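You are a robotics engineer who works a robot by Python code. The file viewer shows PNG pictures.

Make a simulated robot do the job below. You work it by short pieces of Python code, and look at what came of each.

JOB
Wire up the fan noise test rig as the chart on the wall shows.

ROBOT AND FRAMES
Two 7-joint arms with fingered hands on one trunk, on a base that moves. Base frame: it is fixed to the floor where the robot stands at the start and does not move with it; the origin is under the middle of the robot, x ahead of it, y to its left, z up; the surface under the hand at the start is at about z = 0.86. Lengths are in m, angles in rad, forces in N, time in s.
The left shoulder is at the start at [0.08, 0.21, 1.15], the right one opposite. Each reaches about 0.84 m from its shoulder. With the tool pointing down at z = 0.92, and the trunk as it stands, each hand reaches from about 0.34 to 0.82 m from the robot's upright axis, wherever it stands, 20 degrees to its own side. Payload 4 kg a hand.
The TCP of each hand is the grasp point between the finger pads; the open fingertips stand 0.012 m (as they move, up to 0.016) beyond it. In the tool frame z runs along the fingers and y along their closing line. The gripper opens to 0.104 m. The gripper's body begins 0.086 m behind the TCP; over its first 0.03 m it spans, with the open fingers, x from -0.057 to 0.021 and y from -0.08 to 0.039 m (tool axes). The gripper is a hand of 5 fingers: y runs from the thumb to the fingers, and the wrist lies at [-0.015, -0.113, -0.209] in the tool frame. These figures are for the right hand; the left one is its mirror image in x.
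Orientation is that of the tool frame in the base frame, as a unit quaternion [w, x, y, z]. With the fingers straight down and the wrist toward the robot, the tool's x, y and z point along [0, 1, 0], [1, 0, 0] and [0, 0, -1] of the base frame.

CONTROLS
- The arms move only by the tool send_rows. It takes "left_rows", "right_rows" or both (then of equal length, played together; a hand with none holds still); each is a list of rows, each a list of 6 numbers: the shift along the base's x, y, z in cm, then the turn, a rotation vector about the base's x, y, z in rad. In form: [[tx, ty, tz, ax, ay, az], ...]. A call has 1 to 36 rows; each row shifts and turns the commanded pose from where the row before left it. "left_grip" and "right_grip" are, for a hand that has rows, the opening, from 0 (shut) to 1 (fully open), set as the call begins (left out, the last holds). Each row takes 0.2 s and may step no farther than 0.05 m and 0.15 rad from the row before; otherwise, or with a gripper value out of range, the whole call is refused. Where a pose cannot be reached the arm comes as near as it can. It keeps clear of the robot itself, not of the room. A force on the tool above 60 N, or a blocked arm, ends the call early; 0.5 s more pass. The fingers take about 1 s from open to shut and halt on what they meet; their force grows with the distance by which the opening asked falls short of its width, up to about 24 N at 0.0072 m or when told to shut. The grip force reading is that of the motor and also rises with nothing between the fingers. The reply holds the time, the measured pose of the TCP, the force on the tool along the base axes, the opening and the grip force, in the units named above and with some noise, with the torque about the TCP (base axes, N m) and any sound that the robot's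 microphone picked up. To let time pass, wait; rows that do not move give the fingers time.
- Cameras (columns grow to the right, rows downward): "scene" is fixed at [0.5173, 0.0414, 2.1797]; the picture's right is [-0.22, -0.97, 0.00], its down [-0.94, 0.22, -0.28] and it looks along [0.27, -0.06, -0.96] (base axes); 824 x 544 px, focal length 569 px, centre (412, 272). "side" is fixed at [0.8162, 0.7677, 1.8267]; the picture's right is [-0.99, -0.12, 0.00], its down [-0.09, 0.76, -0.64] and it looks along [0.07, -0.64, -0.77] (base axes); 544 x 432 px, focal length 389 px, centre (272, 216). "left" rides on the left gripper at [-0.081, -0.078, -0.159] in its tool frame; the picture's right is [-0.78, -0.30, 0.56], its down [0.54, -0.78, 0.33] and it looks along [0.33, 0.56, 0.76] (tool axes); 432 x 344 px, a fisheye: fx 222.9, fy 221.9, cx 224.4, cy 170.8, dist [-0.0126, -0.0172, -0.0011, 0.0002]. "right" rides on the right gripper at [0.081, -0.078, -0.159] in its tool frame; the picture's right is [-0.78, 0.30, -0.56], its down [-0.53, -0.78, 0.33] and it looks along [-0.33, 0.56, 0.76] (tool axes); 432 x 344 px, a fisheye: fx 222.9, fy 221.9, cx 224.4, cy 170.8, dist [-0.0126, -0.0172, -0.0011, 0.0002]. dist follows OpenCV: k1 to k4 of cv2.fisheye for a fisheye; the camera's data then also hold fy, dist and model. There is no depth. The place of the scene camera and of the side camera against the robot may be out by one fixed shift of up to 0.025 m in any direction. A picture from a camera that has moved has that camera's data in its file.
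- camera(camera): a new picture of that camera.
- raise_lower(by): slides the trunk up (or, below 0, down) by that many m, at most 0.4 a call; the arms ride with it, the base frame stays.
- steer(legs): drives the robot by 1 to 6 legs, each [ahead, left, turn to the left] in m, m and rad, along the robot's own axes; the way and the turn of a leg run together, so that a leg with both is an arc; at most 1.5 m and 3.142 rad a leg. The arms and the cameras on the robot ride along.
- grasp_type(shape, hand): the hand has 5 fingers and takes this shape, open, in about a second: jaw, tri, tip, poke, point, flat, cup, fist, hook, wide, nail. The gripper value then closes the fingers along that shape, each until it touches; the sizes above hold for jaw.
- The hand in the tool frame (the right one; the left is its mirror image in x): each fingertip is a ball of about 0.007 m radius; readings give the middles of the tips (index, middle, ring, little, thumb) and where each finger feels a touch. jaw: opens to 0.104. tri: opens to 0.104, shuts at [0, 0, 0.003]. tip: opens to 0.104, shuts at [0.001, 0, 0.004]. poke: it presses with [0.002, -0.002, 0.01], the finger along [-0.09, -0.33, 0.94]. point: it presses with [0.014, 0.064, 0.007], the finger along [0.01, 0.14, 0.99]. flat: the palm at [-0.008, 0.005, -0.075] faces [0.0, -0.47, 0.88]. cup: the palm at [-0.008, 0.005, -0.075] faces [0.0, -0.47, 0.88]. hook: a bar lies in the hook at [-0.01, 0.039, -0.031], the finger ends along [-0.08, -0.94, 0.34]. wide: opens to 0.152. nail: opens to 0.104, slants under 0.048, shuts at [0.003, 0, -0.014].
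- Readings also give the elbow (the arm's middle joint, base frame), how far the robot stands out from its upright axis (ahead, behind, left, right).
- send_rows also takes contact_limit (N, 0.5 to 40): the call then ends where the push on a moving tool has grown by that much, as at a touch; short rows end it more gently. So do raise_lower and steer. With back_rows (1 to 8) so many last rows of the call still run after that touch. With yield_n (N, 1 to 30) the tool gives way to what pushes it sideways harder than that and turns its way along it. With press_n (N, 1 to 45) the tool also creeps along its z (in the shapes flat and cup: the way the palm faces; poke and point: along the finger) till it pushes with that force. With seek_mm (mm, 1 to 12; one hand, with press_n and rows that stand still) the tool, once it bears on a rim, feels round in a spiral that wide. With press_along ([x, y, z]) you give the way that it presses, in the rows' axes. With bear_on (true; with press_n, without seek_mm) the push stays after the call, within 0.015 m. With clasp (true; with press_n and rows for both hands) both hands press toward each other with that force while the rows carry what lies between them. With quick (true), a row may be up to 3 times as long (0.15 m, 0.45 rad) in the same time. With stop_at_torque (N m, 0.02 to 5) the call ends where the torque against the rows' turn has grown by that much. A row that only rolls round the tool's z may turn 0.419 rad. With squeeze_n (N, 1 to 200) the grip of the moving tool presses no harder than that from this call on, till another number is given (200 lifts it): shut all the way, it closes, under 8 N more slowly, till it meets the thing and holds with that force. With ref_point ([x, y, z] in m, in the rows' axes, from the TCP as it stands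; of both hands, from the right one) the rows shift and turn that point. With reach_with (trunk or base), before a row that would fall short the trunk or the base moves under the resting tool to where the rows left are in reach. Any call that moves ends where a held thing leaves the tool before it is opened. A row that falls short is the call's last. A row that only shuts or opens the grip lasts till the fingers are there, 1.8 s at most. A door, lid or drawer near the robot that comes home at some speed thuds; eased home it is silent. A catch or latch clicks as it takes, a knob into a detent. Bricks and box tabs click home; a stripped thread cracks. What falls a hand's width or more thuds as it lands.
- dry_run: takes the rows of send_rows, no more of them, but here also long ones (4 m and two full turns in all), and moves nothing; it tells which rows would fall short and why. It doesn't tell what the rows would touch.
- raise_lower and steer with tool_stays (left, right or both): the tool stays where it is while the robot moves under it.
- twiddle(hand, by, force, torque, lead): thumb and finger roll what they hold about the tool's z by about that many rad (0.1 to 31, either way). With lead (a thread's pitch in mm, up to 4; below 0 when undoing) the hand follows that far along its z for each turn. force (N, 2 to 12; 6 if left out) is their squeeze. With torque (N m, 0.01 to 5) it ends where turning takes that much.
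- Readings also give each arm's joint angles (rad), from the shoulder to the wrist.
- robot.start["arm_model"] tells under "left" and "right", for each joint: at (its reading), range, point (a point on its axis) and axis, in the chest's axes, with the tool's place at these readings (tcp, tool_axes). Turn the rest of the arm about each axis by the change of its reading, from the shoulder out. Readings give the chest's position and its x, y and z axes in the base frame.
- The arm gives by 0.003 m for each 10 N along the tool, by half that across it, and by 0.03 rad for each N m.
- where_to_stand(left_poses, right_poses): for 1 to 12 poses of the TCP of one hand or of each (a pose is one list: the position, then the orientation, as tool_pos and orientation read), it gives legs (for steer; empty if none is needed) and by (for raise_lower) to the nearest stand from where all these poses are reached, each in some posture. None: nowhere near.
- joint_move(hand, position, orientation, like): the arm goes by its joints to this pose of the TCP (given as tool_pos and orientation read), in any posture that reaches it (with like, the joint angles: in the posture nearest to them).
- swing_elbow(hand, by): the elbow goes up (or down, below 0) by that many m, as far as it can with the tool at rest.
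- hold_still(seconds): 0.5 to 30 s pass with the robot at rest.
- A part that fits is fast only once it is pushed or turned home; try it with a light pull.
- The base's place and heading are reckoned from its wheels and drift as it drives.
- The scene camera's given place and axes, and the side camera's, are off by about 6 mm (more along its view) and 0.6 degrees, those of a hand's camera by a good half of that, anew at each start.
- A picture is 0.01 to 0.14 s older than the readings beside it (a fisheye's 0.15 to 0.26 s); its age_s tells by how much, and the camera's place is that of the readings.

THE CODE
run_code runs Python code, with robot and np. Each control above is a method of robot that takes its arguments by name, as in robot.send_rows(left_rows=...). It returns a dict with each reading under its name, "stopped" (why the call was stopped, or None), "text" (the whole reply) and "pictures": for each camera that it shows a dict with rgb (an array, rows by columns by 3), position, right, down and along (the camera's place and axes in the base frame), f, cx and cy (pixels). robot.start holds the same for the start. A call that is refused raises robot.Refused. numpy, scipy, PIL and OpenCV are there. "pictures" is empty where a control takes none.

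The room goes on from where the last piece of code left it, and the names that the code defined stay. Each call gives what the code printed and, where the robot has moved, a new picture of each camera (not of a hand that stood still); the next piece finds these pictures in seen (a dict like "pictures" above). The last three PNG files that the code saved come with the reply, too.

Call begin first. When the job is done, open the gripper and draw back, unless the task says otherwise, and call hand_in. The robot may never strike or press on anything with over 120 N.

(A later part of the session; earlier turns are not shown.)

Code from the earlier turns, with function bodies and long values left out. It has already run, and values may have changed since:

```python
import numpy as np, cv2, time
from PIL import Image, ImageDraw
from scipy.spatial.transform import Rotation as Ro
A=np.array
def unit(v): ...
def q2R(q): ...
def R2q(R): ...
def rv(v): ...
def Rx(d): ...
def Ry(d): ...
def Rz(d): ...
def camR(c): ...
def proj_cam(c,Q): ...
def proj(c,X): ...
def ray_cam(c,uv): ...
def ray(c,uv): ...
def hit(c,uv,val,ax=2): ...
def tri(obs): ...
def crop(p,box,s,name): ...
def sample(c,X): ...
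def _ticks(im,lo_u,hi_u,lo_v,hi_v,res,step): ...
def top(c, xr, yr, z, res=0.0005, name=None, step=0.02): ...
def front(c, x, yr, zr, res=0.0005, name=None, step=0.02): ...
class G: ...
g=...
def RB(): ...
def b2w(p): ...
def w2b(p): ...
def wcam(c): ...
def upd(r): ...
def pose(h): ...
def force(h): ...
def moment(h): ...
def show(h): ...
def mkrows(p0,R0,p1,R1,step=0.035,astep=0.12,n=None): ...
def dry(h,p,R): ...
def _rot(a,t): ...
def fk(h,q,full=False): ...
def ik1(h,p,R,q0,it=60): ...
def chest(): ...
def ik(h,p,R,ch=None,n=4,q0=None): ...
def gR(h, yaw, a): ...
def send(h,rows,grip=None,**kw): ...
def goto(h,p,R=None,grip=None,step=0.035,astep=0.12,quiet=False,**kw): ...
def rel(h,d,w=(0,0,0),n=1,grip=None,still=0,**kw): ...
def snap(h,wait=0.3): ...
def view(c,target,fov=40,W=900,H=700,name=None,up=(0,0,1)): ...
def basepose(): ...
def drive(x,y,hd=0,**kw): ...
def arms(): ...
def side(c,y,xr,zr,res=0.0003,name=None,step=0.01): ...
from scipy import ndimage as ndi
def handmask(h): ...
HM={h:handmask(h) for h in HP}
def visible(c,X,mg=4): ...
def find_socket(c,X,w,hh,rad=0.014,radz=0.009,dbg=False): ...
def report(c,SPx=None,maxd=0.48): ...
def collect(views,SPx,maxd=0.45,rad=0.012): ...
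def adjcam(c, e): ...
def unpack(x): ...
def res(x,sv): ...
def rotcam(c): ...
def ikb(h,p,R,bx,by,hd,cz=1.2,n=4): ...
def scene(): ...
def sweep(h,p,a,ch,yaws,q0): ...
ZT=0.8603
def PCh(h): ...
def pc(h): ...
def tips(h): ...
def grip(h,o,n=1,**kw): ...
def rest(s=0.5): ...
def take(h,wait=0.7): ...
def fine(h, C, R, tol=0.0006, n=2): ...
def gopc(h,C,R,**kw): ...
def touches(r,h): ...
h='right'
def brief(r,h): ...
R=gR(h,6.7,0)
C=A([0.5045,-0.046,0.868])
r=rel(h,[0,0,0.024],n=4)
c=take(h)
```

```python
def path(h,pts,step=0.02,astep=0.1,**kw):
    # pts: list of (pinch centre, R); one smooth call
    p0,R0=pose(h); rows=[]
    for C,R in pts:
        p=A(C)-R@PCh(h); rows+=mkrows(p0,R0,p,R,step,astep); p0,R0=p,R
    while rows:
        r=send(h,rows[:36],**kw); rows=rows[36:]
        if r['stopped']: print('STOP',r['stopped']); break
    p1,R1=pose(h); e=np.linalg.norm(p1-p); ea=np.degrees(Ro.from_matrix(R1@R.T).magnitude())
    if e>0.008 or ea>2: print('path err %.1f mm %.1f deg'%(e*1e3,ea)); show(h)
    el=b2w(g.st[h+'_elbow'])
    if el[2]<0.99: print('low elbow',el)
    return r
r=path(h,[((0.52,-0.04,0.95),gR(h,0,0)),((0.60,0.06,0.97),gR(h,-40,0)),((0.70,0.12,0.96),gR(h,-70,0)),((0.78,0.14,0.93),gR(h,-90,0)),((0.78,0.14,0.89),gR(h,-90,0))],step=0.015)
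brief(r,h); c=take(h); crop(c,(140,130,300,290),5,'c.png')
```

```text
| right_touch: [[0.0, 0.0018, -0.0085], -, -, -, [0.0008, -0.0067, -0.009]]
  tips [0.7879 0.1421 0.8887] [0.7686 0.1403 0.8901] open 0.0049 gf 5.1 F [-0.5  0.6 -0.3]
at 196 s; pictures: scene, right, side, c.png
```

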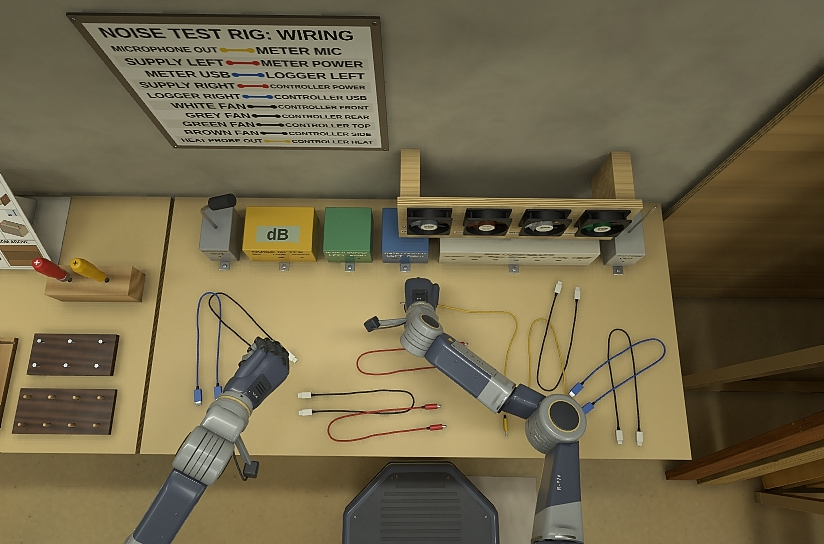

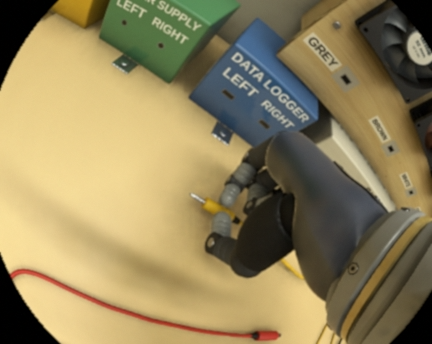

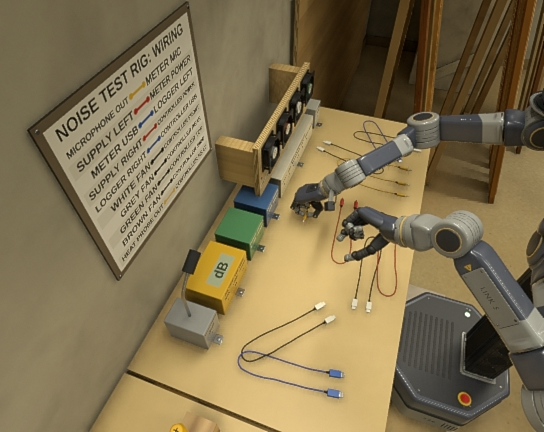

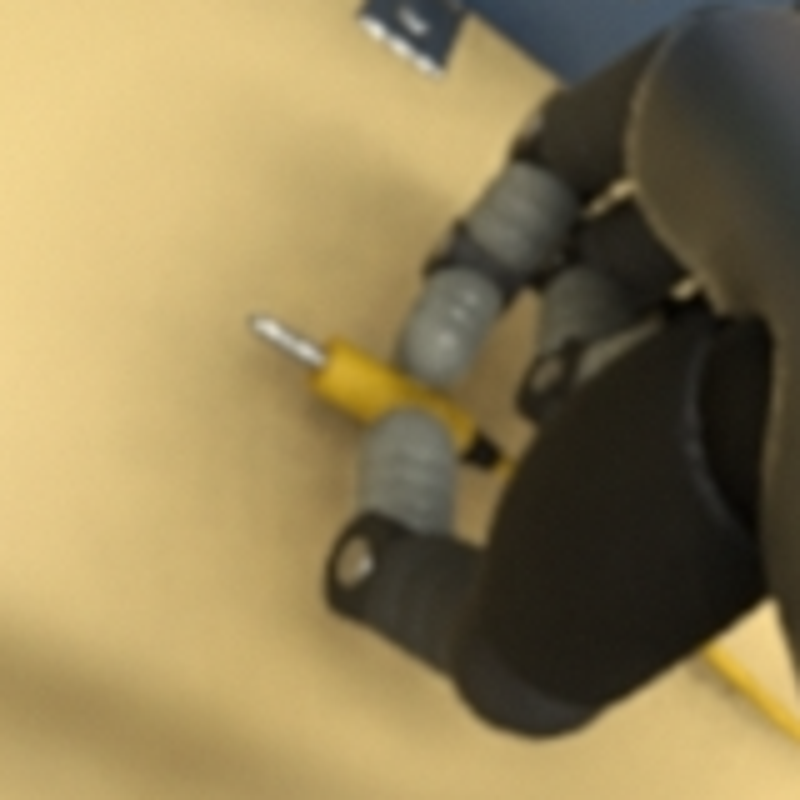

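```python
def lay(h,op=0.2):
    z=pc(h)[2]
    if z>0.876: rel(h,[0,0,0.875-z],n=int(np.ceil((z-0.875)/0.008)))
    r=rel(h,[0,0,-0.009],n=6,contact_limit=2.0); print('lay at',pc(h),r['stopped'])
    grip(h,op,4); rel(h,[0,0,0.024],n=3)
lay('right')
c=take('right'); top(c,(0.73,0.83),(0.08,0.2),0.8655,0.0002,'a.png',0.01)
path('right',[((0.74,0.08,0.98),gR('right',-80,10)),((0.62,-0.2,1.1),gR('right',-40,30))],step=0.035)
h='left'; upd(robot.grasp_type(shape='nail',hand='left')); grip(h,0.2,5)
print(dry(h,[0.78,0.14,0.93],gR(h,90,45)))
gopc(h,(0.76,0.2,1.02),gR(h,80,45)); gopc(h,(0.78,0.135,0.895),gR(h,90,45),step=0.02); arms()
c=take(h); top(c,(0.73,0.83),(0.08,0.2),0.8655,0.0002,'b.png',0.01); print(g.st['left_fingertips'])
```

```text
lay at [0.7806 0.1394 0.8712] stopped in row 5 (right hand): the force on the tool changed by as much as was asked; the commanded pose now lies on the row's line, as far along as the tool got
every row is in reach
left fingertips at the last pose, as now bent (base frame): [[0.806, -0.067, 0.936], [0.781, -0.077, 0.969], [0.779, -0.071, 0.986], [0.779, -0.068, 0.998], [0.77, -0.059, 0.938]]
left tcp [0.78  0.148 0.885] elbow [0.502 0.236 1.121] q [-0.349, 1.293, -1.639, 0.513, 0.515, -1.463, 0.785]
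right tcp [ 0.63  -0.205  1.089] elbow [ 0.27  -0.402  1.152] q [1.391, 1.442, -1.183, 1.943, 1.396, -1.196, -0.503]
chest [0.1389 0.1113 1.2011] base [0.1466 0.105  0.6121]
[[-0.0034, 0.0174, -0.0128], [0.0091, -0.0036, -0.0467], [0.0248, -0.0067, -0.0553], [0.0361, -0.0079, -0.0623], [-0.0016, -0.0189, -0.0152]]
at 217 s; pictures: scene, right, left, side, a.png, b.png
```

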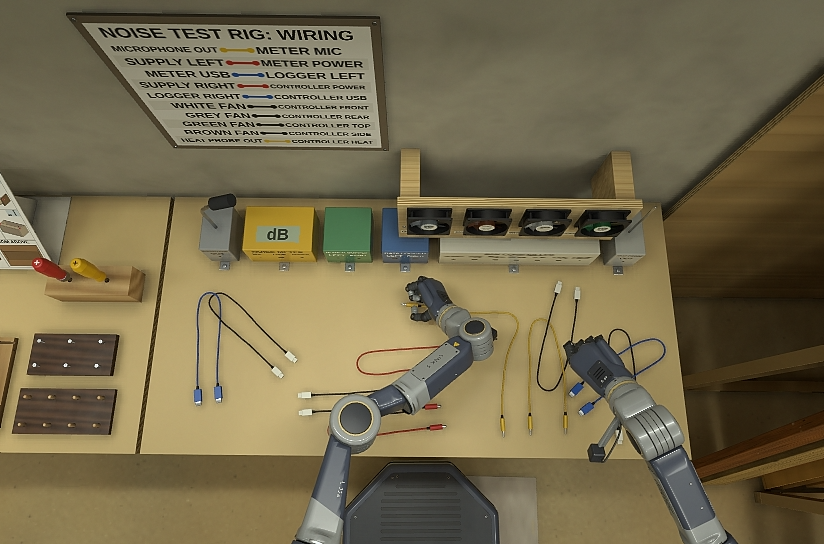

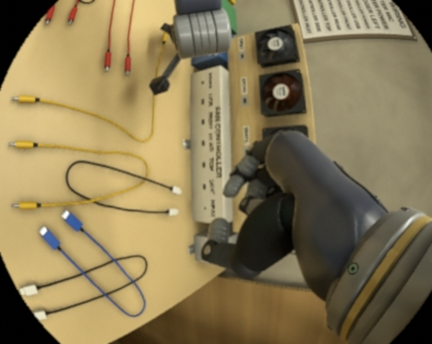

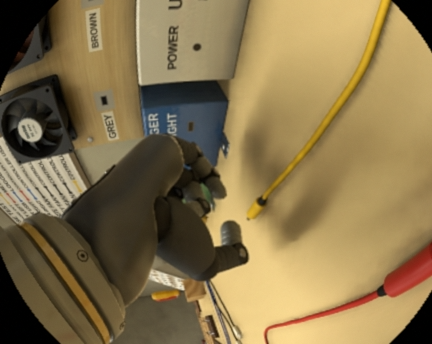

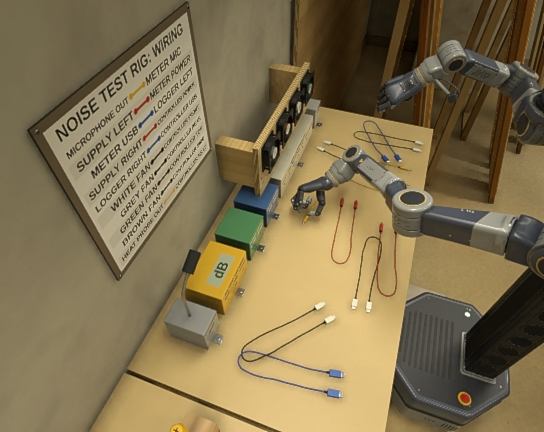

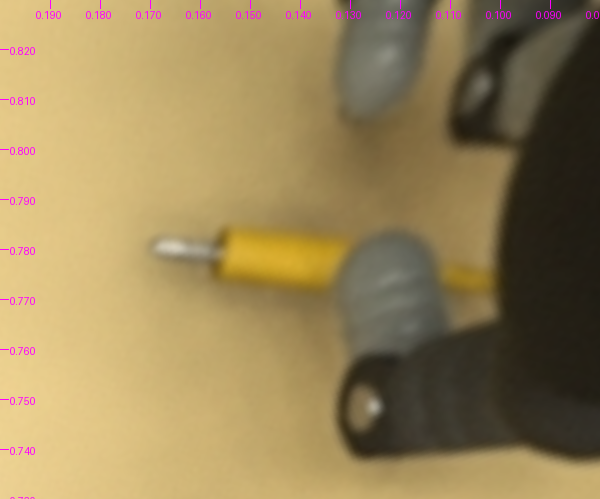

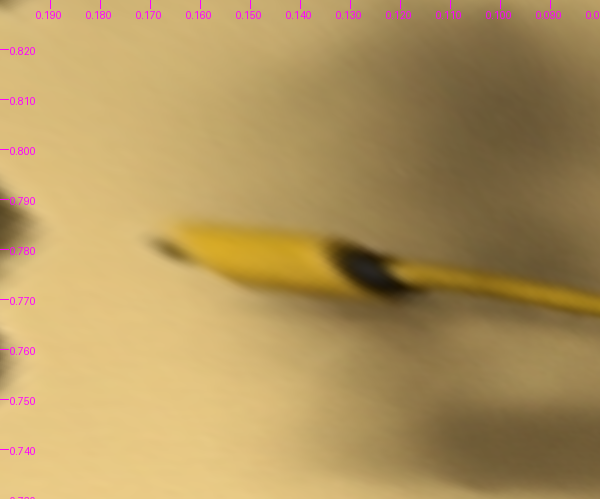

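```python
h='left'; R=gR(h,85,45); C=A([0.7775,0.1345,0.868])
gopc(h,C+[0,0,0.012],R,step=0.008); fine(h,C+[0,0,0.012],R)
gopc(h,C+[0,0,0.004],R,step=0.006); fine(h,C+[0,0,0.003],R); show(h)
r=send(h,[[0.]*6]*8,press_n=3,press_along=[0,0,-1]); brief(r,h)
r=send(h,[[0.]*6]*8,grip=0,press_n=3,press_along=[0,0,-1],squeeze_n=5); brief(r,h)
c=take(h,0.5); crop(c,(150,130,310,290),5,'b.png')
r=rel(h,[0,0,0.024],n=4); brief(r,h); c=take(h); show(h); crop(c,(150,130,310,290),5,'c.png'); print(g.st['left_fingertips'])
```

```text
left t=224.3 p [0.778  0.145  0.8628] F [ 0.4  1.  -0.9] M [0.02 0.   0.02] open 0.0209 gf 0.0 stop: None
  | left_mean force: [-0.03, 0.1, 1.84]
  | left_touch: [[-0.0058, 0.0141, -0.0069], -, -, -, [-0.0088, -0.0133, -0.0079]]
  tips [0.795  0.1328 0.8678] [0.7593 0.1356 0.8691] open 0.0211 gf 0.1 F [ 0.8 -0.4  2.5]
  | left_mean force: [0.82, -0.13, 3.58]
  | left_touch: [[-0.004, 0.0023, -0.0086], -, -, -, [-0.0029, -0.0058, -0.0104]]
  tips [0.7841 0.1324 0.8675] [0.7647 0.1343 0.8697] open 0.0055 gf 5.4 F [0.2 0.4 2.9]
  | left_touch: [[-0.0036, 0.0033, -0.0112], -, -, -, [-0.0034, -0.0062, -0.0129]]
  tips [0.7841 0.1328 0.8909] [0.7642 0.1352 0.8924] open 0.005 gf 2.9 F [0.7 0.5 0.1]
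left t=230.7 p [0.7774 0.1466 0.8837] F [-0.3  0.9 -0.1] M [-0.01  0.08 -0.04] open 0.0041 gf 3.8 stop: None
[[-0.004, 0.0081, -0.013], [0.0084, -0.0047, -0.0535], [0.026, -0.0048, -0.0605], [0.0361, -0.007, -0.0672], [-0.0029, -0.0121, -0.0153]]
at 231 s; pictures: scene, left, side, b.png, c.png
```

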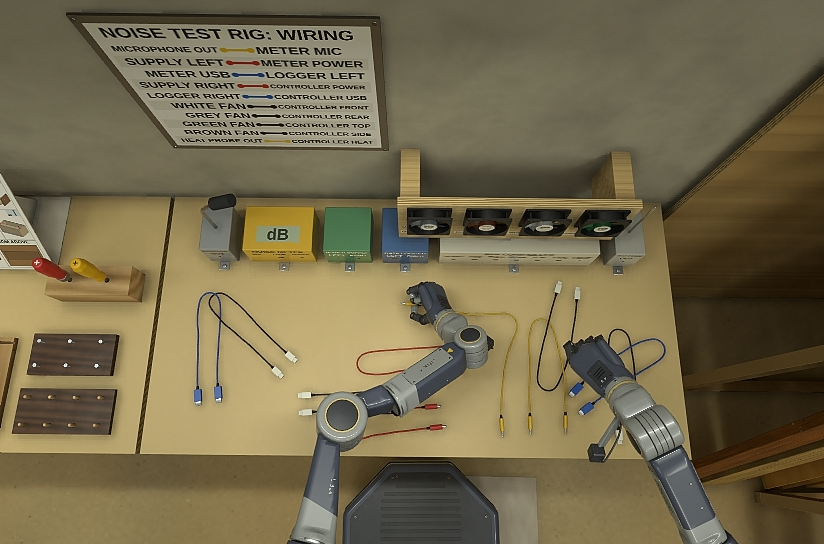

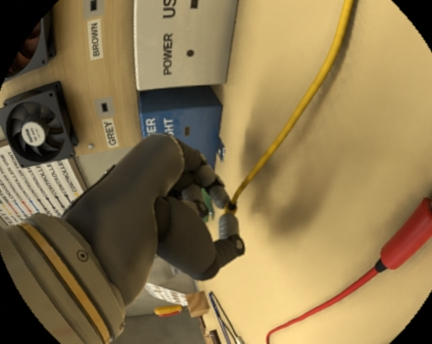

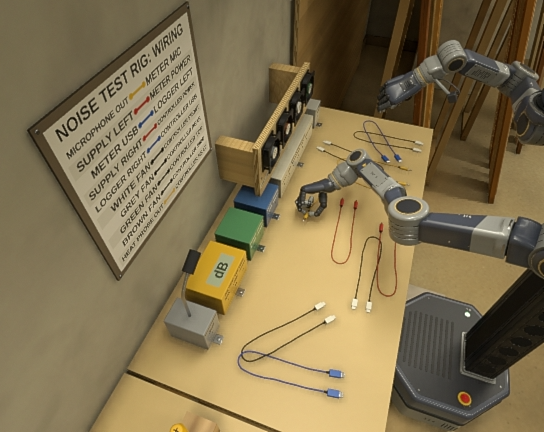

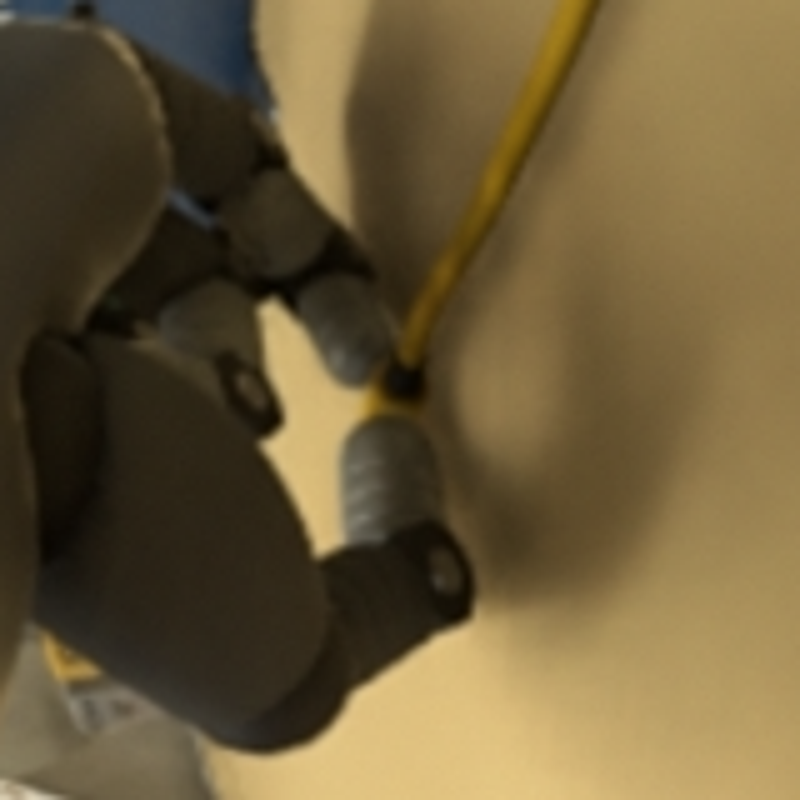

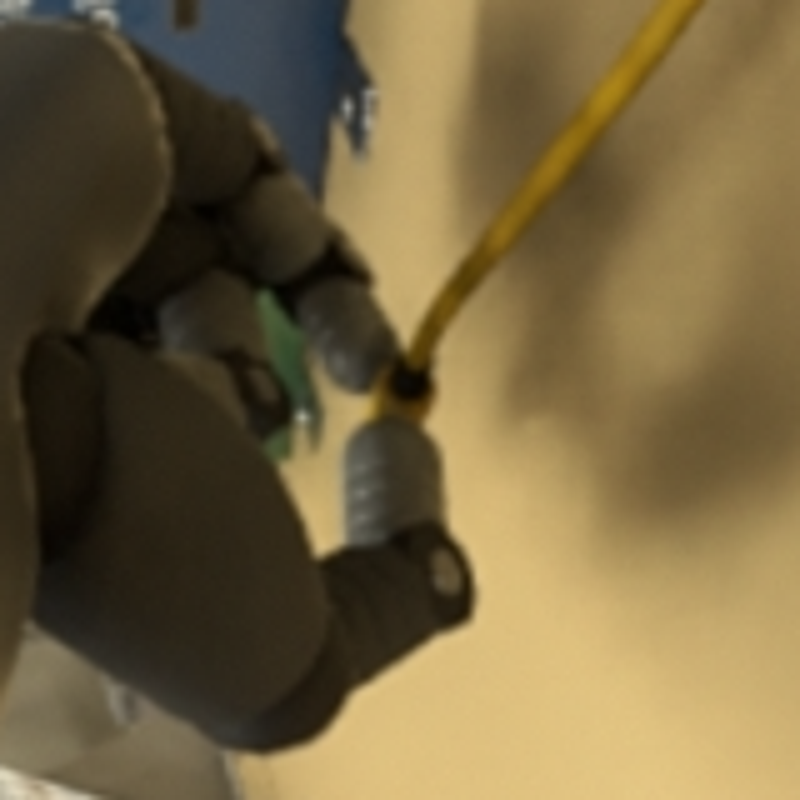

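```python
for i in range(3):
    r=rest(1.5); brief(r,h)
def lookR(ho,target,dist,az,el,cam_dir=(-0.45,0.0,0.89),roll=0):
    pass
c=take('left',0); crop(c,(150,130,310,290),5,'c.png')
crop(scene(),(370,260,500,360),7,'a.png')
crop(snap('side',0),(270,170,340,240),10,'b.png')
```

```text
| left_mean force: [0.18, 0.12, -0.16]
  | left_touch: [[-0.0037, 0.0021, -0.0109], -, -, -, [-0.0035, -0.0065, -0.0114]]
  tips [0.7844 0.1339 0.8899] [0.7642 0.135  0.8924] open 0.0041 gf 2.9 F [0.5 0.9 0.1]
  | left_mean force: [0.01, 0.12, 0.05]
  | left_touch: [[-0.0039, 0.0028, -0.0108], -, -, -, [-0.0045, -0.0058, -0.0121]]
  tips [0.7844 0.1339 0.8899] [0.7642 0.135  0.8924] open 0.0041 gf 2.8 F [-0.2  0.8 -0.7]
  | left_mean force: [0.05, -0.05, -0.23]
  | left_touch: [[-0.0048, 0.0027, -0.0107], -, -, -, [-0.0043, -0.007, -0.0119]]
  tips [0.7844 0.1339 0.8899] [0.7642 0.135  0.8924] open 0.0041 gf 3.1 F [ 0.6 -0.3  0. ]
at 235 s; pictures: scene, side, c.png, a.png, b.png
```

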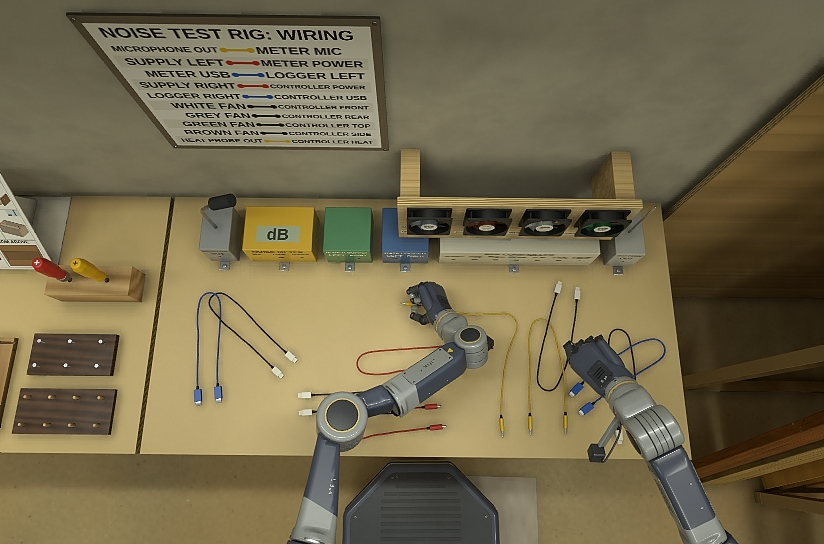

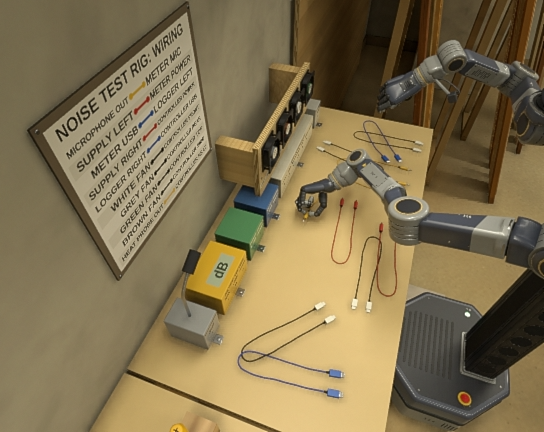

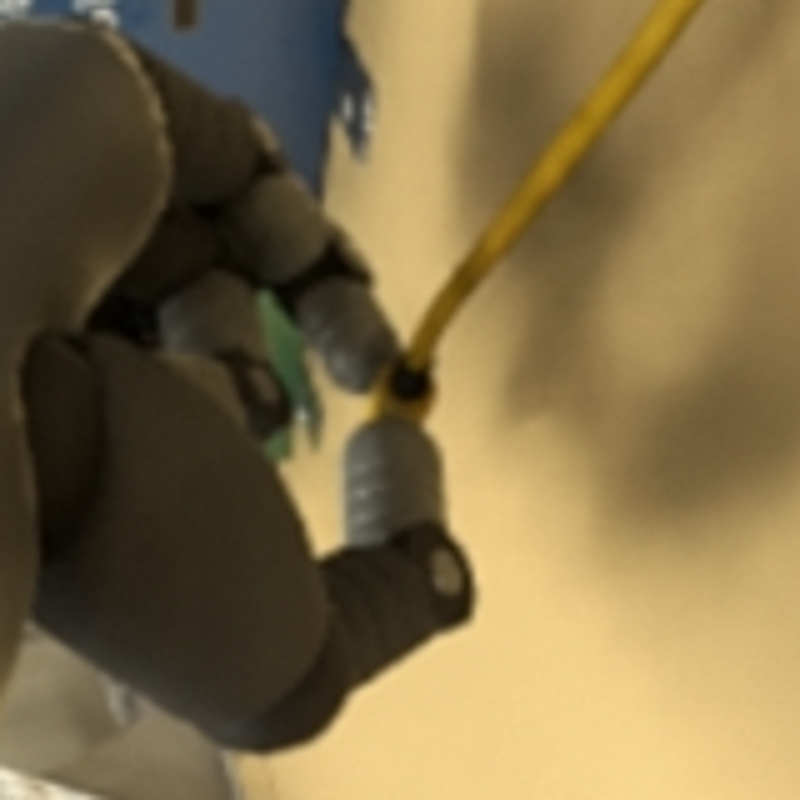

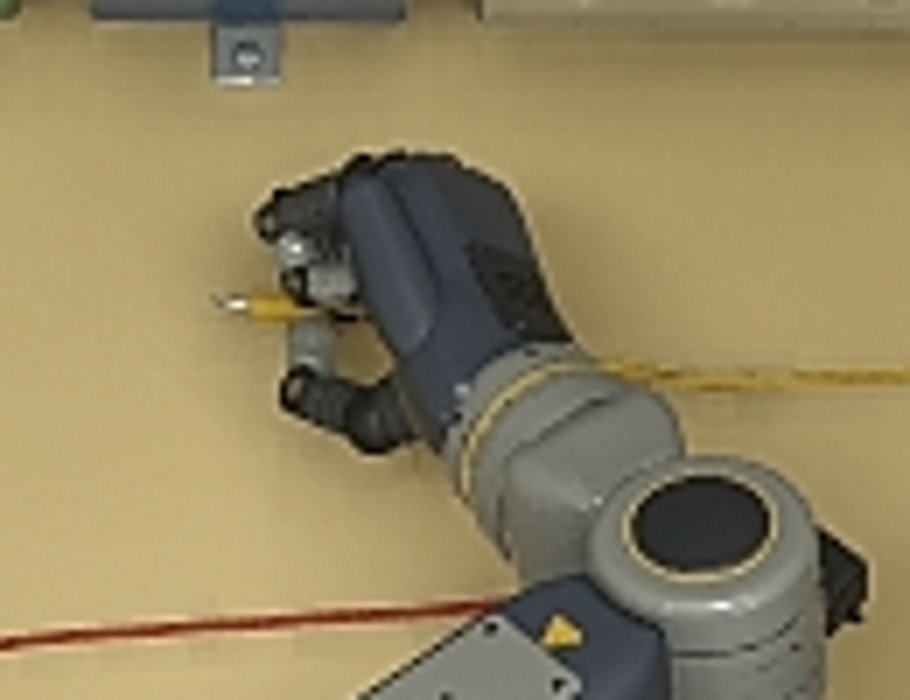

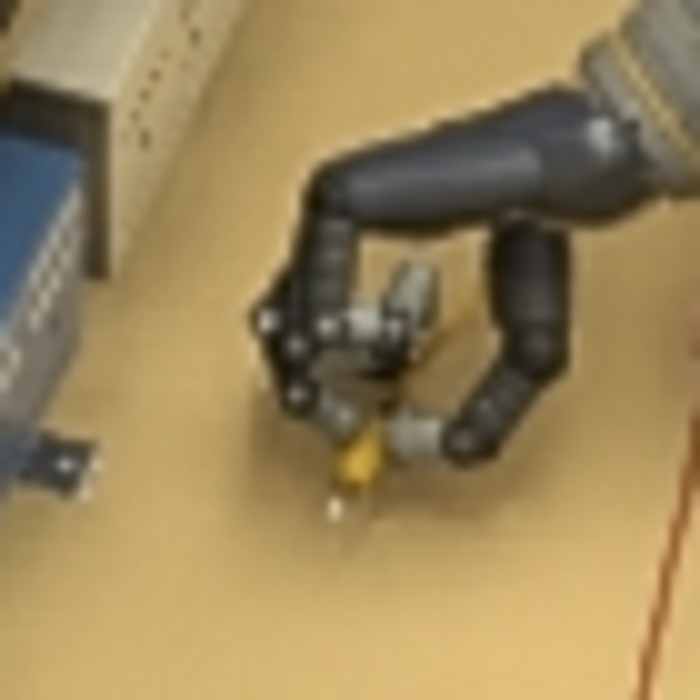

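```python
gopc('right',(0.58,-0.28,1.10),gR('right',-30,30))
r=path(h,[((0.76,0.09,0.97),gR(h,80,45)),((0.72,0.0,1.08),gR(h,55,45)),((0.68,-0.02,1.19),gR(h,30,45))],step=0.02); brief(r,h)
r=upd(robot.raise_lower(by=0.22)); brief(r,h); rest(1.0); arms()
```

```text
STOP stopped in row 11 (left hand): the held thing left the tool; the commanded pose is now the measured one
path err 178.6 mm 36.0 deg
left t=239.0 p [0.7426 0.0497 1.0232] F [ 0.7 -0.2 -0.3] M [ 0.    0.03 -0.05] open 0.0 gf 2.8 stop: stopped in row 11 (left hand): the held thing left the tool; the commanded pose is now the measured one
  | heard: thud
  | stopped in row 11 (left hand): the held thing left the tool; the commanded pose is now the measured one
  tips [0.7417 0.037  1.0299] [0.7312 0.0405 1.0319] open 0.0 gf 2.8 F [ 0.7 -0.2 -0.3]
  tips [0.7398 0.0377 1.2501] [0.7272 0.0417 1.2526] open 0.0 gf 5.0 F [-0.2  0.9 -0.4]
left tcp [0.741 0.051 1.244] elbow [0.518 0.254 1.404] q [-0.281, 1.532, -1.569, 0.997, 0.567, -1.583, 0.569]
right tcp [ 0.586 -0.284  1.309] elbow [ 0.208 -0.396  1.341] q [1.606, 1.353, -1.08, 1.798, 1.703, -1.325, -1.065]
chest [0.137  0.1126 1.4143] base [0.1466 0.105  0.6121]
at 244 s; pictures: scene, right, left, side
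```

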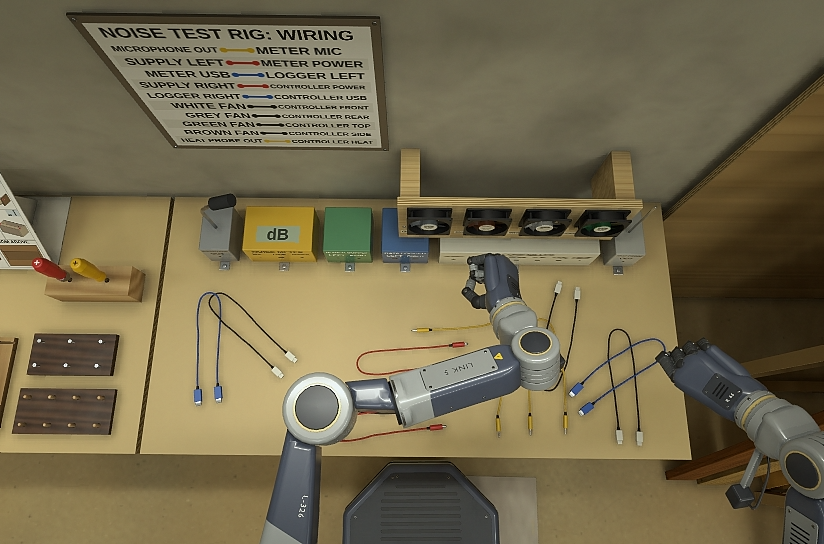

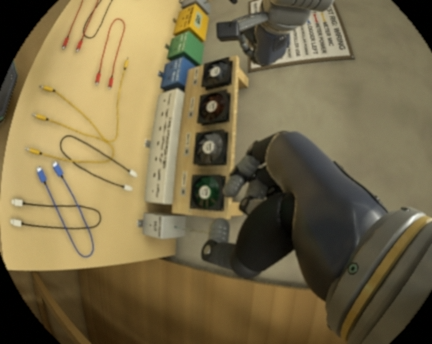

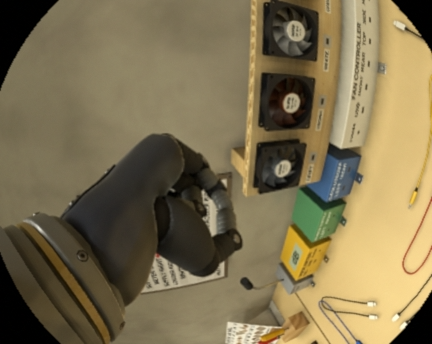

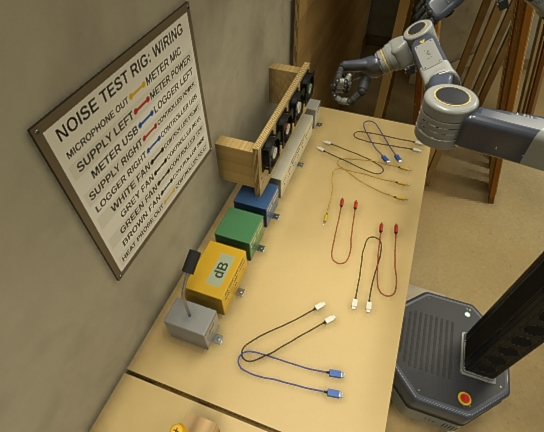

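```python
class Abort(Exception): pass
_send=lambda h,rows,grip=None,**kw: upd(robot.send_rows(**{h+'_rows':rows},**({h+'_grip':float(grip)} if grip is not None else {}),**kw))
def send(h,rows,grip=None,**kw):
    r=_send(h,rows,grip,**kw)
    if 'heard' in r['text']: print([l for l in r['text'].split('\n') if 'heard' in l])
    if r['stopped'] and not any(k in kw for k in('contact_limit','press_n','stop_at_torque')):
        show(h); raise Abort(r['stopped'])
    return r
upd(robot.raise_lower(by=-0.21)); arms()
def hoR(giver,sign,P,a):
    # P columns: p (nose), n x p, n (giver -> receiver). sign +1: nose on the giver's index side
    p,m,n=P.T; rec='left' if giver=='right' else 'right'
    x=p*sign*(1 if giver=='right' else -1); RG=np.stack([x,np.cross(n,x),n],1)
    return RG,P@gR(rec,0,a)
ch=(A([0.139,0.112,1.2]),np.eye(3)); H=A([0.64,0.11,1.02])
qr=[0.9,1.3,-1.26,1.84,1.12,-1.0,-0.73]; ql=[1.07,1.45,-1.07,1.6,1.5,-1.2,-1.0]
def cont(h,q,R0,p0,R1,p1,n=8):
    q=A(q); w=Ro.from_matrix(R1@R0.T).as_rotvec(); mm=9
    for t in np.linspace(0,1,n+1)[1:]:
        q,e,m=ik1(h,p0+(p1-p0)*t-ch[0],rv(w*t)@R0,q,14); mm=min(mm,m if e<0.004 else -e)
    return round(float(mm),2),q.round(1),(ch[0]+fk(h,q,True)[2][[3,5]]).round(2).tolist()
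for sign in (1,-1):
  for roll in (-55,-70,-90):
    for pitch in (0,-30,-60,30):
      for yaw in (0,25):
        P=Rz(yaw)@Ry(pitch)@Rx(roll)
        RG,RR=hoR('right',sign,P,45)
        a1=cont('right',qr,gR('right',-60,0),A([0.62,-0.05,1.0]),RG,H); a2=cont('left',ql,gR('left',20,45),A([0.62,0.3,1.05]),RR,H)
        if min(a1[0],a2[0])>0.25: print(sign,roll,pitch,yaw,a1,a2)
```

```text
left tcp [0.741 0.05  1.036] elbow [0.517 0.258 1.193] q [-0.276, 1.531, -1.574, 1.005, 0.567, -1.585, 0.576]
right tcp [ 0.586 -0.284  1.101] elbow [ 0.203 -0.396  1.13 ] q [1.611, 1.347, -1.082, 1.808, 1.7, -1.325, -1.059]
chest [0.1375 0.1111 1.2071] base [0.1466 0.105  0.6121]
1 -55 0 0 (0.47, array([ 0.7,  0.7, -1.2,  1.3,  2.1, -1.2,  1.6]), [[0.35, -0.24, 0.96], [0.63, -0.13, 0.99]]) (0.35, array([ 1.2,  0.4, -1.5,  1.8,  1.9, -0.5, -1.8]), [[0.25, 0.43, 0.93], [0.5, 0.3, 1.02]])
1 -55 -30 0 (0.54, array([ 0.7,  0.7, -1.1,  1.2,  2.1, -1.2,  1.1]), [[0.36, -0.23, 0.96], [0.64, -0.13, 0.99]]) (0.3, array([ 1.1,  0.2, -1.3,  1.6,  2.2, -0.9, -2.7]), [[0.23, 0.37, 0.9], [0.52, 0.3, 0.95]])
1 -55 -30 25 (0.3, array([ 0.3,  1. , -1.1,  0.7,  2.4, -1.7,  0.9]), [[0.46, -0.2, 1.03], [0.74, -0.1, 0.99]]) (0.28, array([ 1.4,  0.3, -2.1,  1.8,  0.3,  0.4, -0.9]), [[0.22, 0.43, 0.92], [0.45, 0.24, 0.95]])
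1 -55 -60 25 (0.27, array([ 0.2,  1. , -1. ,  0.6,  2.4, -1.7,  0.3]), [[0.47, -0.18, 1.04], [0.75, -0.1, 0.99]]) (0.28, array([ 1.1,  0.5, -1.9,  1.5,  0.3,  0.9, -1.2]), [[0.28, 0.46, 0.95], [0.5, 0.26, 0.9]])
1 -55 30 0 (0.38, array([ 0.8,  0.7, -1.3,  1.4,  2.2, -1.2,  2.2]), [[0.35, -0.26, 0.97], [0.61, -0.13, 1.0]]) (0.38, array([ 1. ,  0.7, -1.4,  1.9,  1.3, -0.6, -0.5]), [[0.31, 0.47, 0.96], [0.52, 0.3, 1.09]])
1 -70 0 0 (0.47, array([ 0.8,  0.8, -1.2,  1.4,  1.9, -1.2,  1.9]), [[0.37, -0.27, 0.99], [0.63, -0.13, 1.06]]) (0.36, array([ 1.3,  0.1, -1.5,  1.7,  2.1, -0.7, -2. ]), [[0.22, 0.36, 0.9], [0.5, 0.3, 0.97]])
1 -70 -30 25 (0.47, array([ 0.5,  1. , -1.1,  1. ,  2.2, -1.5,  1.1]), [[0.44, -0.24, 1.03], [0.71, -0.12, 1.04]]) (0.3, array([ 1.1,  0.5, -2. ,  1.6,  0.6,  0.9, -0.9]), [[0.28, 0.47, 0.95], [0.48, 0.24, 0.91]])
1 -70 -60 25 (0.57, array([ 0.5,  0.9, -1. ,  1. ,  2.2, -1.4,  0.5]), [[0.42, -0.23, 1.01], [0.71, -0.12, 1.02]]) (0.3, array([ 0.8,  0.8, -1.9,  1.3,  0.5,  1.2, -1.1]), [[0.36, 0.48, 0.99], [0.54, 0.27, 0.87]])
1 -70 30 0 (0.37, array([ 0.7,  1. , -1.3,  1.4,  2.2, -1.2,  2.3]), [[0.39, -0.28, 1.02], [0.64, -0.13, 1.06]]) (0.37, array([ 1.2,  0.4, -1.5,  1.9,  1.3, -0.4, -0.7]), [[0.25, 0.44, 0.93], [0.49, 0.3, 1.04]])
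1 -90 -30 25 (0.51, array([ 0.6,  1. , -1.2,  1.3,  1.8, -1.3,  1.4]), [[0.42, -0.27, 1.03], [0.67, -0.11, 1.11]]) (0.29, array([ 0.7,  0.6, -1.9,  1.3,  0.7,  1.4, -0.7]), [[0.35, 0.45, 0.96], [0.52, 0.23, 0.85]])
at 247 s; pictures: scene, right, left, side
```

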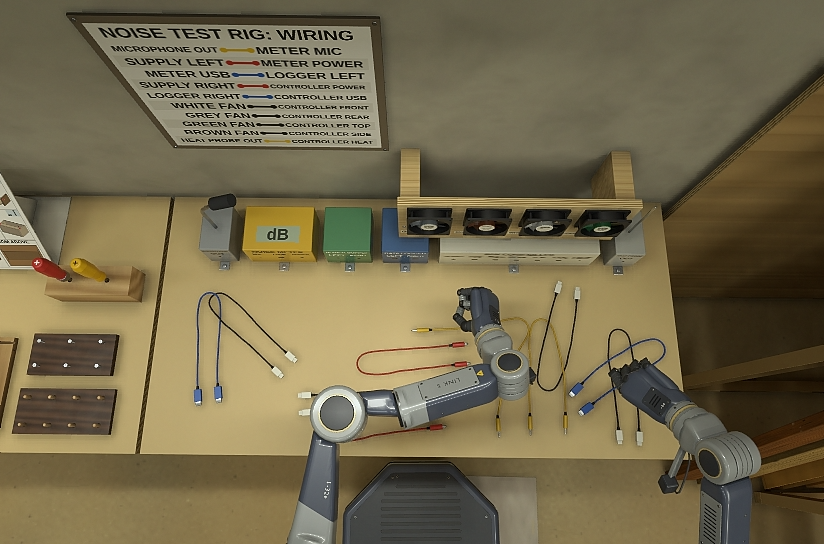

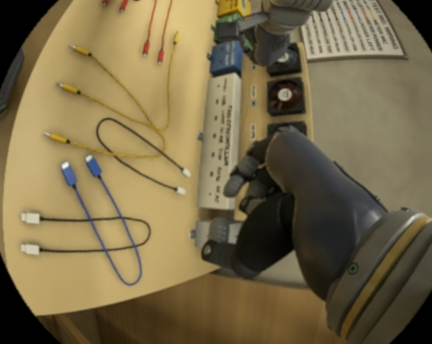

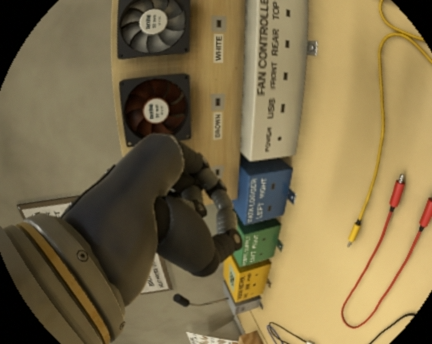

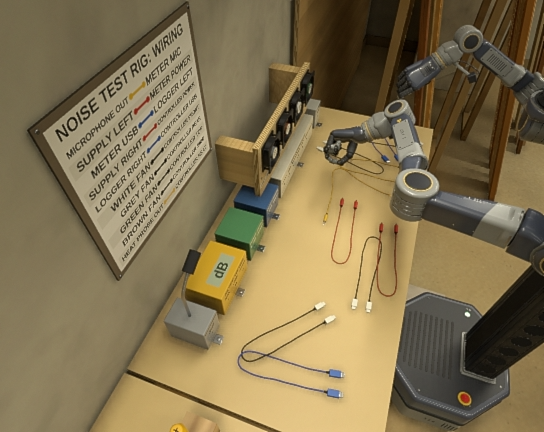

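```python
lib8 = r'''
from scipy.optimize import minimize
# parts: (kind, x0, x1, half-width/radius, half-height or radius at x1); origin = middle of the body's front, x along the nose
MOD={'j':[('c',0,0.013,0.00175,0.00175),('c',-0.029,0,0.00475,0.00475),('c',-0.0365,-0.029,0.0023,0.003)]}
def faces(part):
    k,x0,x1,a,b=part; F=[]
    if k=='c':
        t=np.linspace(0,2*np.pi,13); c,s=np.cos(t),np.sin(t)
        for i in range(12):
            tm=(t[i]+t[i+1])/2
            F.append((A([[x0,a*c[i],a*s[i]],[x0,a*c[i+1],a*s[i+1]],[x1,b*c[i+1],b*s[i+1]],[x1,b*c[i],b*s[i]]]),A([0,np.cos(tm),np.sin(tm)])))
        F.append((np.stack([np.full(12,x0),a*c[:12],a*s[:12]],1),A([-1.,0,0]))); F.append((np.stack([np.full(12,x1),b*c[:12],b*s[:12]],1),A([1.,0,0])))
    else:
        for sg in(1,-1):
            F.append((A([[x0,sg*a,-b],[x1,sg*a,-b],[x1,sg*a,b],[x0,sg*a,b]]),A([0,sg*1.,0])))
            F.append((A([[x0,-a,sg*b],[x1,-a,sg*b],[x1,a,sg*b],[x0,a,sg*b]]),A([0,0,sg*1.])))
            x=x1 if sg>0 else x0
            F.append((A([[x,-a,-b],[x,a,-b],[x,a,b],[x,-a,b]]),A([sg*1.,0,0])))
    return F
def axis_h(mod): 
    return mod[1][4]
def render(c,mod,o,P,box,ss=4):
    u0,v0,u1,v1=box; W,Hh=(u1-u0)*ss,(v1-v0)*ss
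    lab=np.zeros((Hh,W),np.uint8); cp=P.T@(c['position']-o); tab=[np.zeros(len(mod)*4)]
    order=sorted(range(len(mod)),key=lambda i:-max(mod[i][1]-cp[0],cp[0]-mod[i][2],0))
    for i in order:
        for Vx,n in faces(mod[i]):
            if n@(cp-Vx.mean(0))<=0: continue
            uv=(proj(c,o+Vx@P.T)-[u0,v0]+0.5)*ss-0.5
            e=np.zeros(len(mod)*4); e[4*i]=1; e[4*i+1:4*i+4]=n; tab.append(e)
            cv2.fillConvexPoly(lab,np.round(uv*16).astype(np.int32),len(tab)-1,8,4)
    im=A(tab,np.float32)[lab].reshape(v1-v0,ss,u1-u0,ss,-1).mean((1,3))
    return im
def pbox(c,mod,o,P,mg=7):
    Vx=np.vstack([f[0] for p in mod for f in faces(p)]); uv=proj(c,o+Vx@P.T); Hh,W=c['rgb'].shape[:2]
    return (max(0,int(uv[:,0].min())-mg),max(0,int(uv[:,1].min())-mg),min(W,int(uv[:,0].max())+mg+1),min(Hh,int(uv[:,1].max())+mg+1))
def cost(c,mod,o,P,box,wt,sig=0.8):
    im=ndi.gaussian_filter(render(c,mod,o,P,box),(sig,sig,0)); m=im[...,0::4].sum(2)
    u0,v0,u1,v1=box; v,u=np.mgrid[:v1-v0,:u1-u0]/30.; bg=1-m; sh=ndi.gaussian_filter(m,3.0)
    X=np.concatenate([im,np.stack([bg,bg*u,bg*v,bg*sh],2)],2).reshape(-1,im.shape[2]+4)*wt.reshape(-1,1)
    I=c['rgb'][v0:v1,u0:u1].astype(float); s=I.sum(2,keepdims=True)+30
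    Y=np.concatenate([I*0.6,400*I/s],2).reshape(-1,6)*wt.reshape(-1,1)
    lam=np.tile([1e-3,.3,.3,.3],len(mod)).tolist()+[1e-3,1e-2,1e-2,.3]
    B=np.linalg.solve(X.T@X+np.diag(lam),X.T@Y)
    return (((Y-X@B)**2).sum()+(A(lam)[:,None]*B**2).sum())/wt.sum()
def weights(c,mod,o,P,box,grow=6,usemask=True):
    m=render(c,mod,o,P,box)[...,0::4].sum(2)>0.2
    w=ndi.distance_transform_edt(~m)<=grow
    if usemask and 'occ' in c: w&=c['occ'][box[1]:box[3],box[0]:box[2]]==0
    return w.astype(float)
def overlay(c,mod,o,P,s=8,mg=16,size=None):
    box=pbox(c,mod,o,P,mg); im=Image.fromarray(c['rgb']).crop(box)
    if size: s=size/max(im.width,im.height)
    im=im.resize((int(im.width*s),int(im.height*s)),Image.BICUBIC); d=ImageDraw.Draw(im)
    for part in mod:
        Vx=np.vstack([f[0] for f in faces(part)]); uv=((proj(c,o+Vx@P.T)-box[:2]+0.5)*s).astype(np.float32)
        hl=cv2.convexHull(uv)[:,0]; d.line([tuple(x) for x in hl]+[tuple(hl[0])],fill=(0,255,255),width=1)
    return im
def montage(ims,name):
    ims=[i if isinstance(i,Image.Image) else Image.fromarray(i) for i in ims]
    M=Image.new('RGB',(sum(i.width for i in ims),max(i.height for i in ims))); x=0
    for i in ims: M.paste(i,(x,0)); x+=i.width
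    M.save(name)
def fit(cs,mod,f,x0,steps,rounds=2,grow=(8,5),maxfev=220):
    x=A(x0,float); steps=A(steps,float)
    for k in range(rounds):
        md=mod(x) if callable(mod) else mod
        o,P=f(x); gw=grow[min(k,len(grow)-1)]; bs=[pbox(c,md,o,P,gw+2) for c in cs]; ws=[weights(c,md,o,P,b,gw) for c,b in zip(cs,bs)]
        def F(z):
            xx=x+z*steps; o,P=f(xx); md=mod(xx) if callable(mod) else mod
            return sum(cost(c,md,o,P,b,w) for c,b,w in zip(cs,bs,ws))
        n=len(x); s=minimize(F,np.zeros(n),method='Nelder-Mead',options=dict(initial_simplex=np.vstack([np.zeros(n),np.eye(n)*(1 if k==0 else 0.4)]),xatol=0.03,fatol=0.05,maxfev=maxfev*max(1,n//3)))
        x=x+s.x*steps
    return x,s.fun
def locate(c,kind,x,y,yaw,name=None,search=0.008):
    # plug lying on the bench; (x,y) = front of the body
    mod=MOD[kind]; z=ZT+axis_h(mod); f=lambda q:(A([q[0],q[1],z]),Rz(q[2]))
    cs=c if isinstance(c,list) else [c]; q=A([x,y,yaw],float)
    if search:
        o,P=f(q); gw=int(search/np.linalg.norm(o-cs[0]['position'])*223)+4; b=pbox(cs[0],mod,o,P,gw+2); w=weights(cs[0],mod,o,P,b,gw)
        gr=np.arange(-search,search+1e-6,0.002); cand=[q+[dx,dy,da] for dx in gr for dy in gr for da in (-9,0,9)]
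        q=min(cand,key=lambda t:cost(cs[0],mod,*f(t),b,w,1.2))
    q,s=fit(cs,mod,f,q,[0.0015,0.0015,4],grow=(6,5))
    if name: montage([overlay(k,mod,*f(q),size=500) for k in cs],name)
    print('plug front',q[:2],'yaw %.1f cost %.0f'%(q[2],s)); return q
'''
open('lib8.py','w').write(lib8); exec(lib8)
ZT=0.8608
PCS={'nail':A([0.0025,0,-0.0143]),'tip':A([0.0003,0,0.0036])}
def PCh(h): return PCS[g.st[h+'_shape']]*A([1 if h=='right' else -1,1,1])
gopc('left',(0.62,0.40,1.08),gR('left',20,45),grip=0.3)
h='right'; gopc(h,(0.70,0.02,1.0),gR(h,-80,0)); gopc(h,(0.74,0.06,0.90),gR(h,-90,0),step=0.02)
c=take(h); c['occ']=HM[h]
top(c,(0.66,0.80),(0.02,0.2),0.8655,0.00025,'a.png',0.01)
```

```text
at 255 s; pictures: scene, right, left, side, a.png
```

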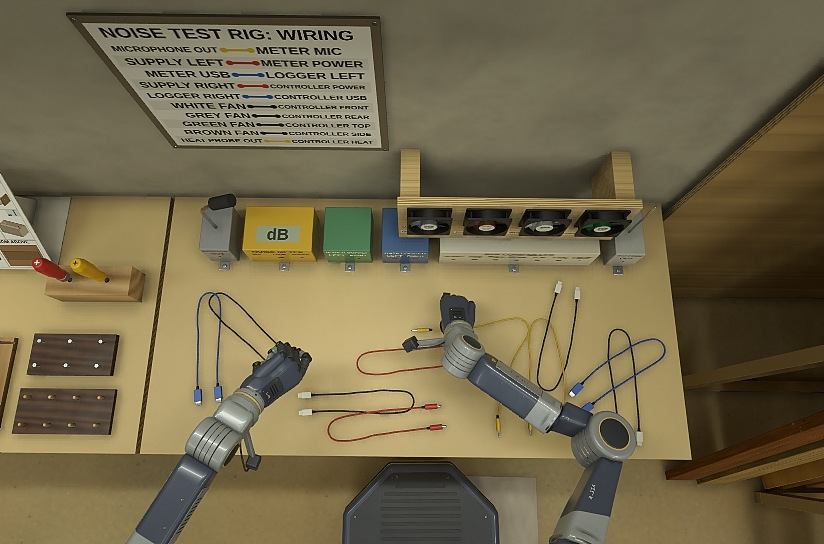

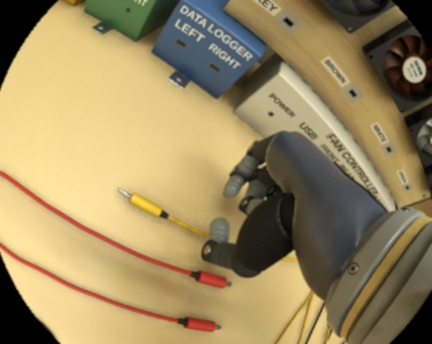

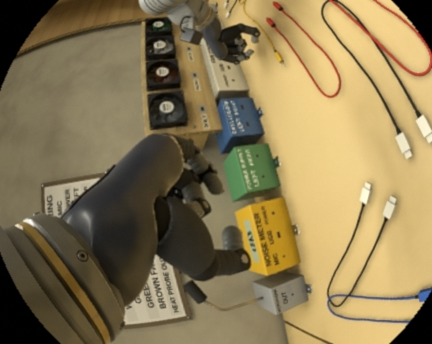

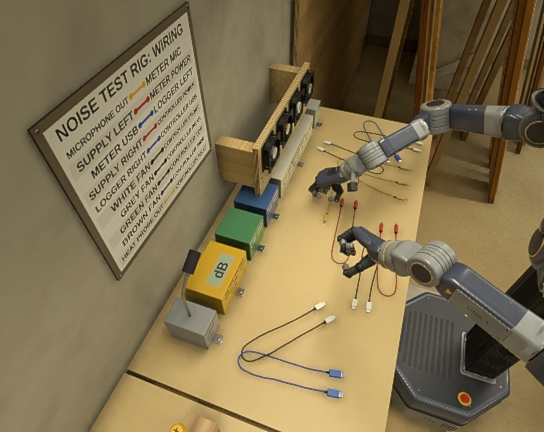

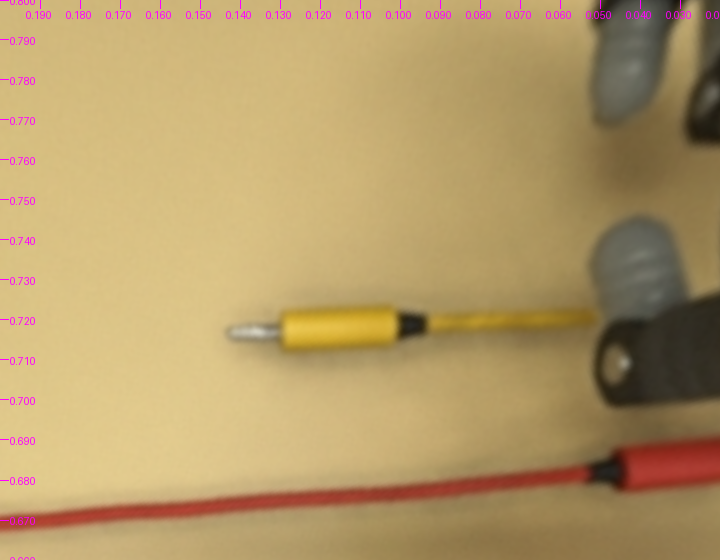

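```python
t0=time.time(); q=locate(c,'j',0.7175,0.13,92,'a.png'); print(time.time()-t0)
WID={'j':0.0095}
def nailpick(h,kind,q,back,sign=1,sq=5,lift=0.024):
    p=Rz(q[2])@A([1.,0,0]); C=A([q[0],q[1],ZT+0.0075])-back*p
    R=gR(h,q[2]+(180 if sign>0 else 0),0)
    op=(WID[kind]+0.011)/0.104
    gopc(h,C+[0,0,0.016],R,grip=op,step=0.015); fine(h,C+[0,0,0.016],R,n=1)
    gopc(h,C+[0,0,0.004],R,step=0.006); fine(h,C+[0,0,0.003],R,n=1)
    r=send(h,[[0.]*6]*8,press_n=3); brief(r,h)
    r=send(h,[[0.]*6]*8,grip=0,press_n=3,squeeze_n=sq); brief(r,h)
    r=rel(h,[0,0,lift],n=4); brief(r,h)
    if g.st[h+'_opening']<0.002: raise Abort('empty')
nailpick('right','j',q,0.0055)
c=take('right'); crop(c,(140,130,300,290),5,'c.png')
```

```text
plug front [0.7169 0.1305] yaw 93.1 cost 124
5.114287614822388
  | right_mean force: [0.09, -0.37, 1.81]
  | right_touch: [[0.006, 0.0128, -0.0068], -, -, -, -]
  tips [0.7337 0.1258 0.8664] [0.6992 0.123  0.8679] open 0.021 gf 0.1 F [-0.   0.6  2.4]
  | right_mean force: [0.85, -0.16, 2.89]
  | right_touch: [[0.0045, 0.0057, -0.0101], -, -, -, [0.0037, -0.0065, -0.0132]]
  tips [0.7245 0.1271 0.8665] [0.7047 0.1245 0.8676] open 0.005 gf 5.1 F [0.7 1.  4.1]
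  | right_touch: [[0.0027, 0.0032, -0.0118], -, -, -, [0.0032, -0.0067, -0.0135]]
  tips [0.7255 0.1258 0.8904] [0.7063 0.1218 0.8913] open 0.0051 gf 5.0 F [-0.2  0.9 -0.2]
at 267 s; pictures: scene, right, side, a.png, c.png
```

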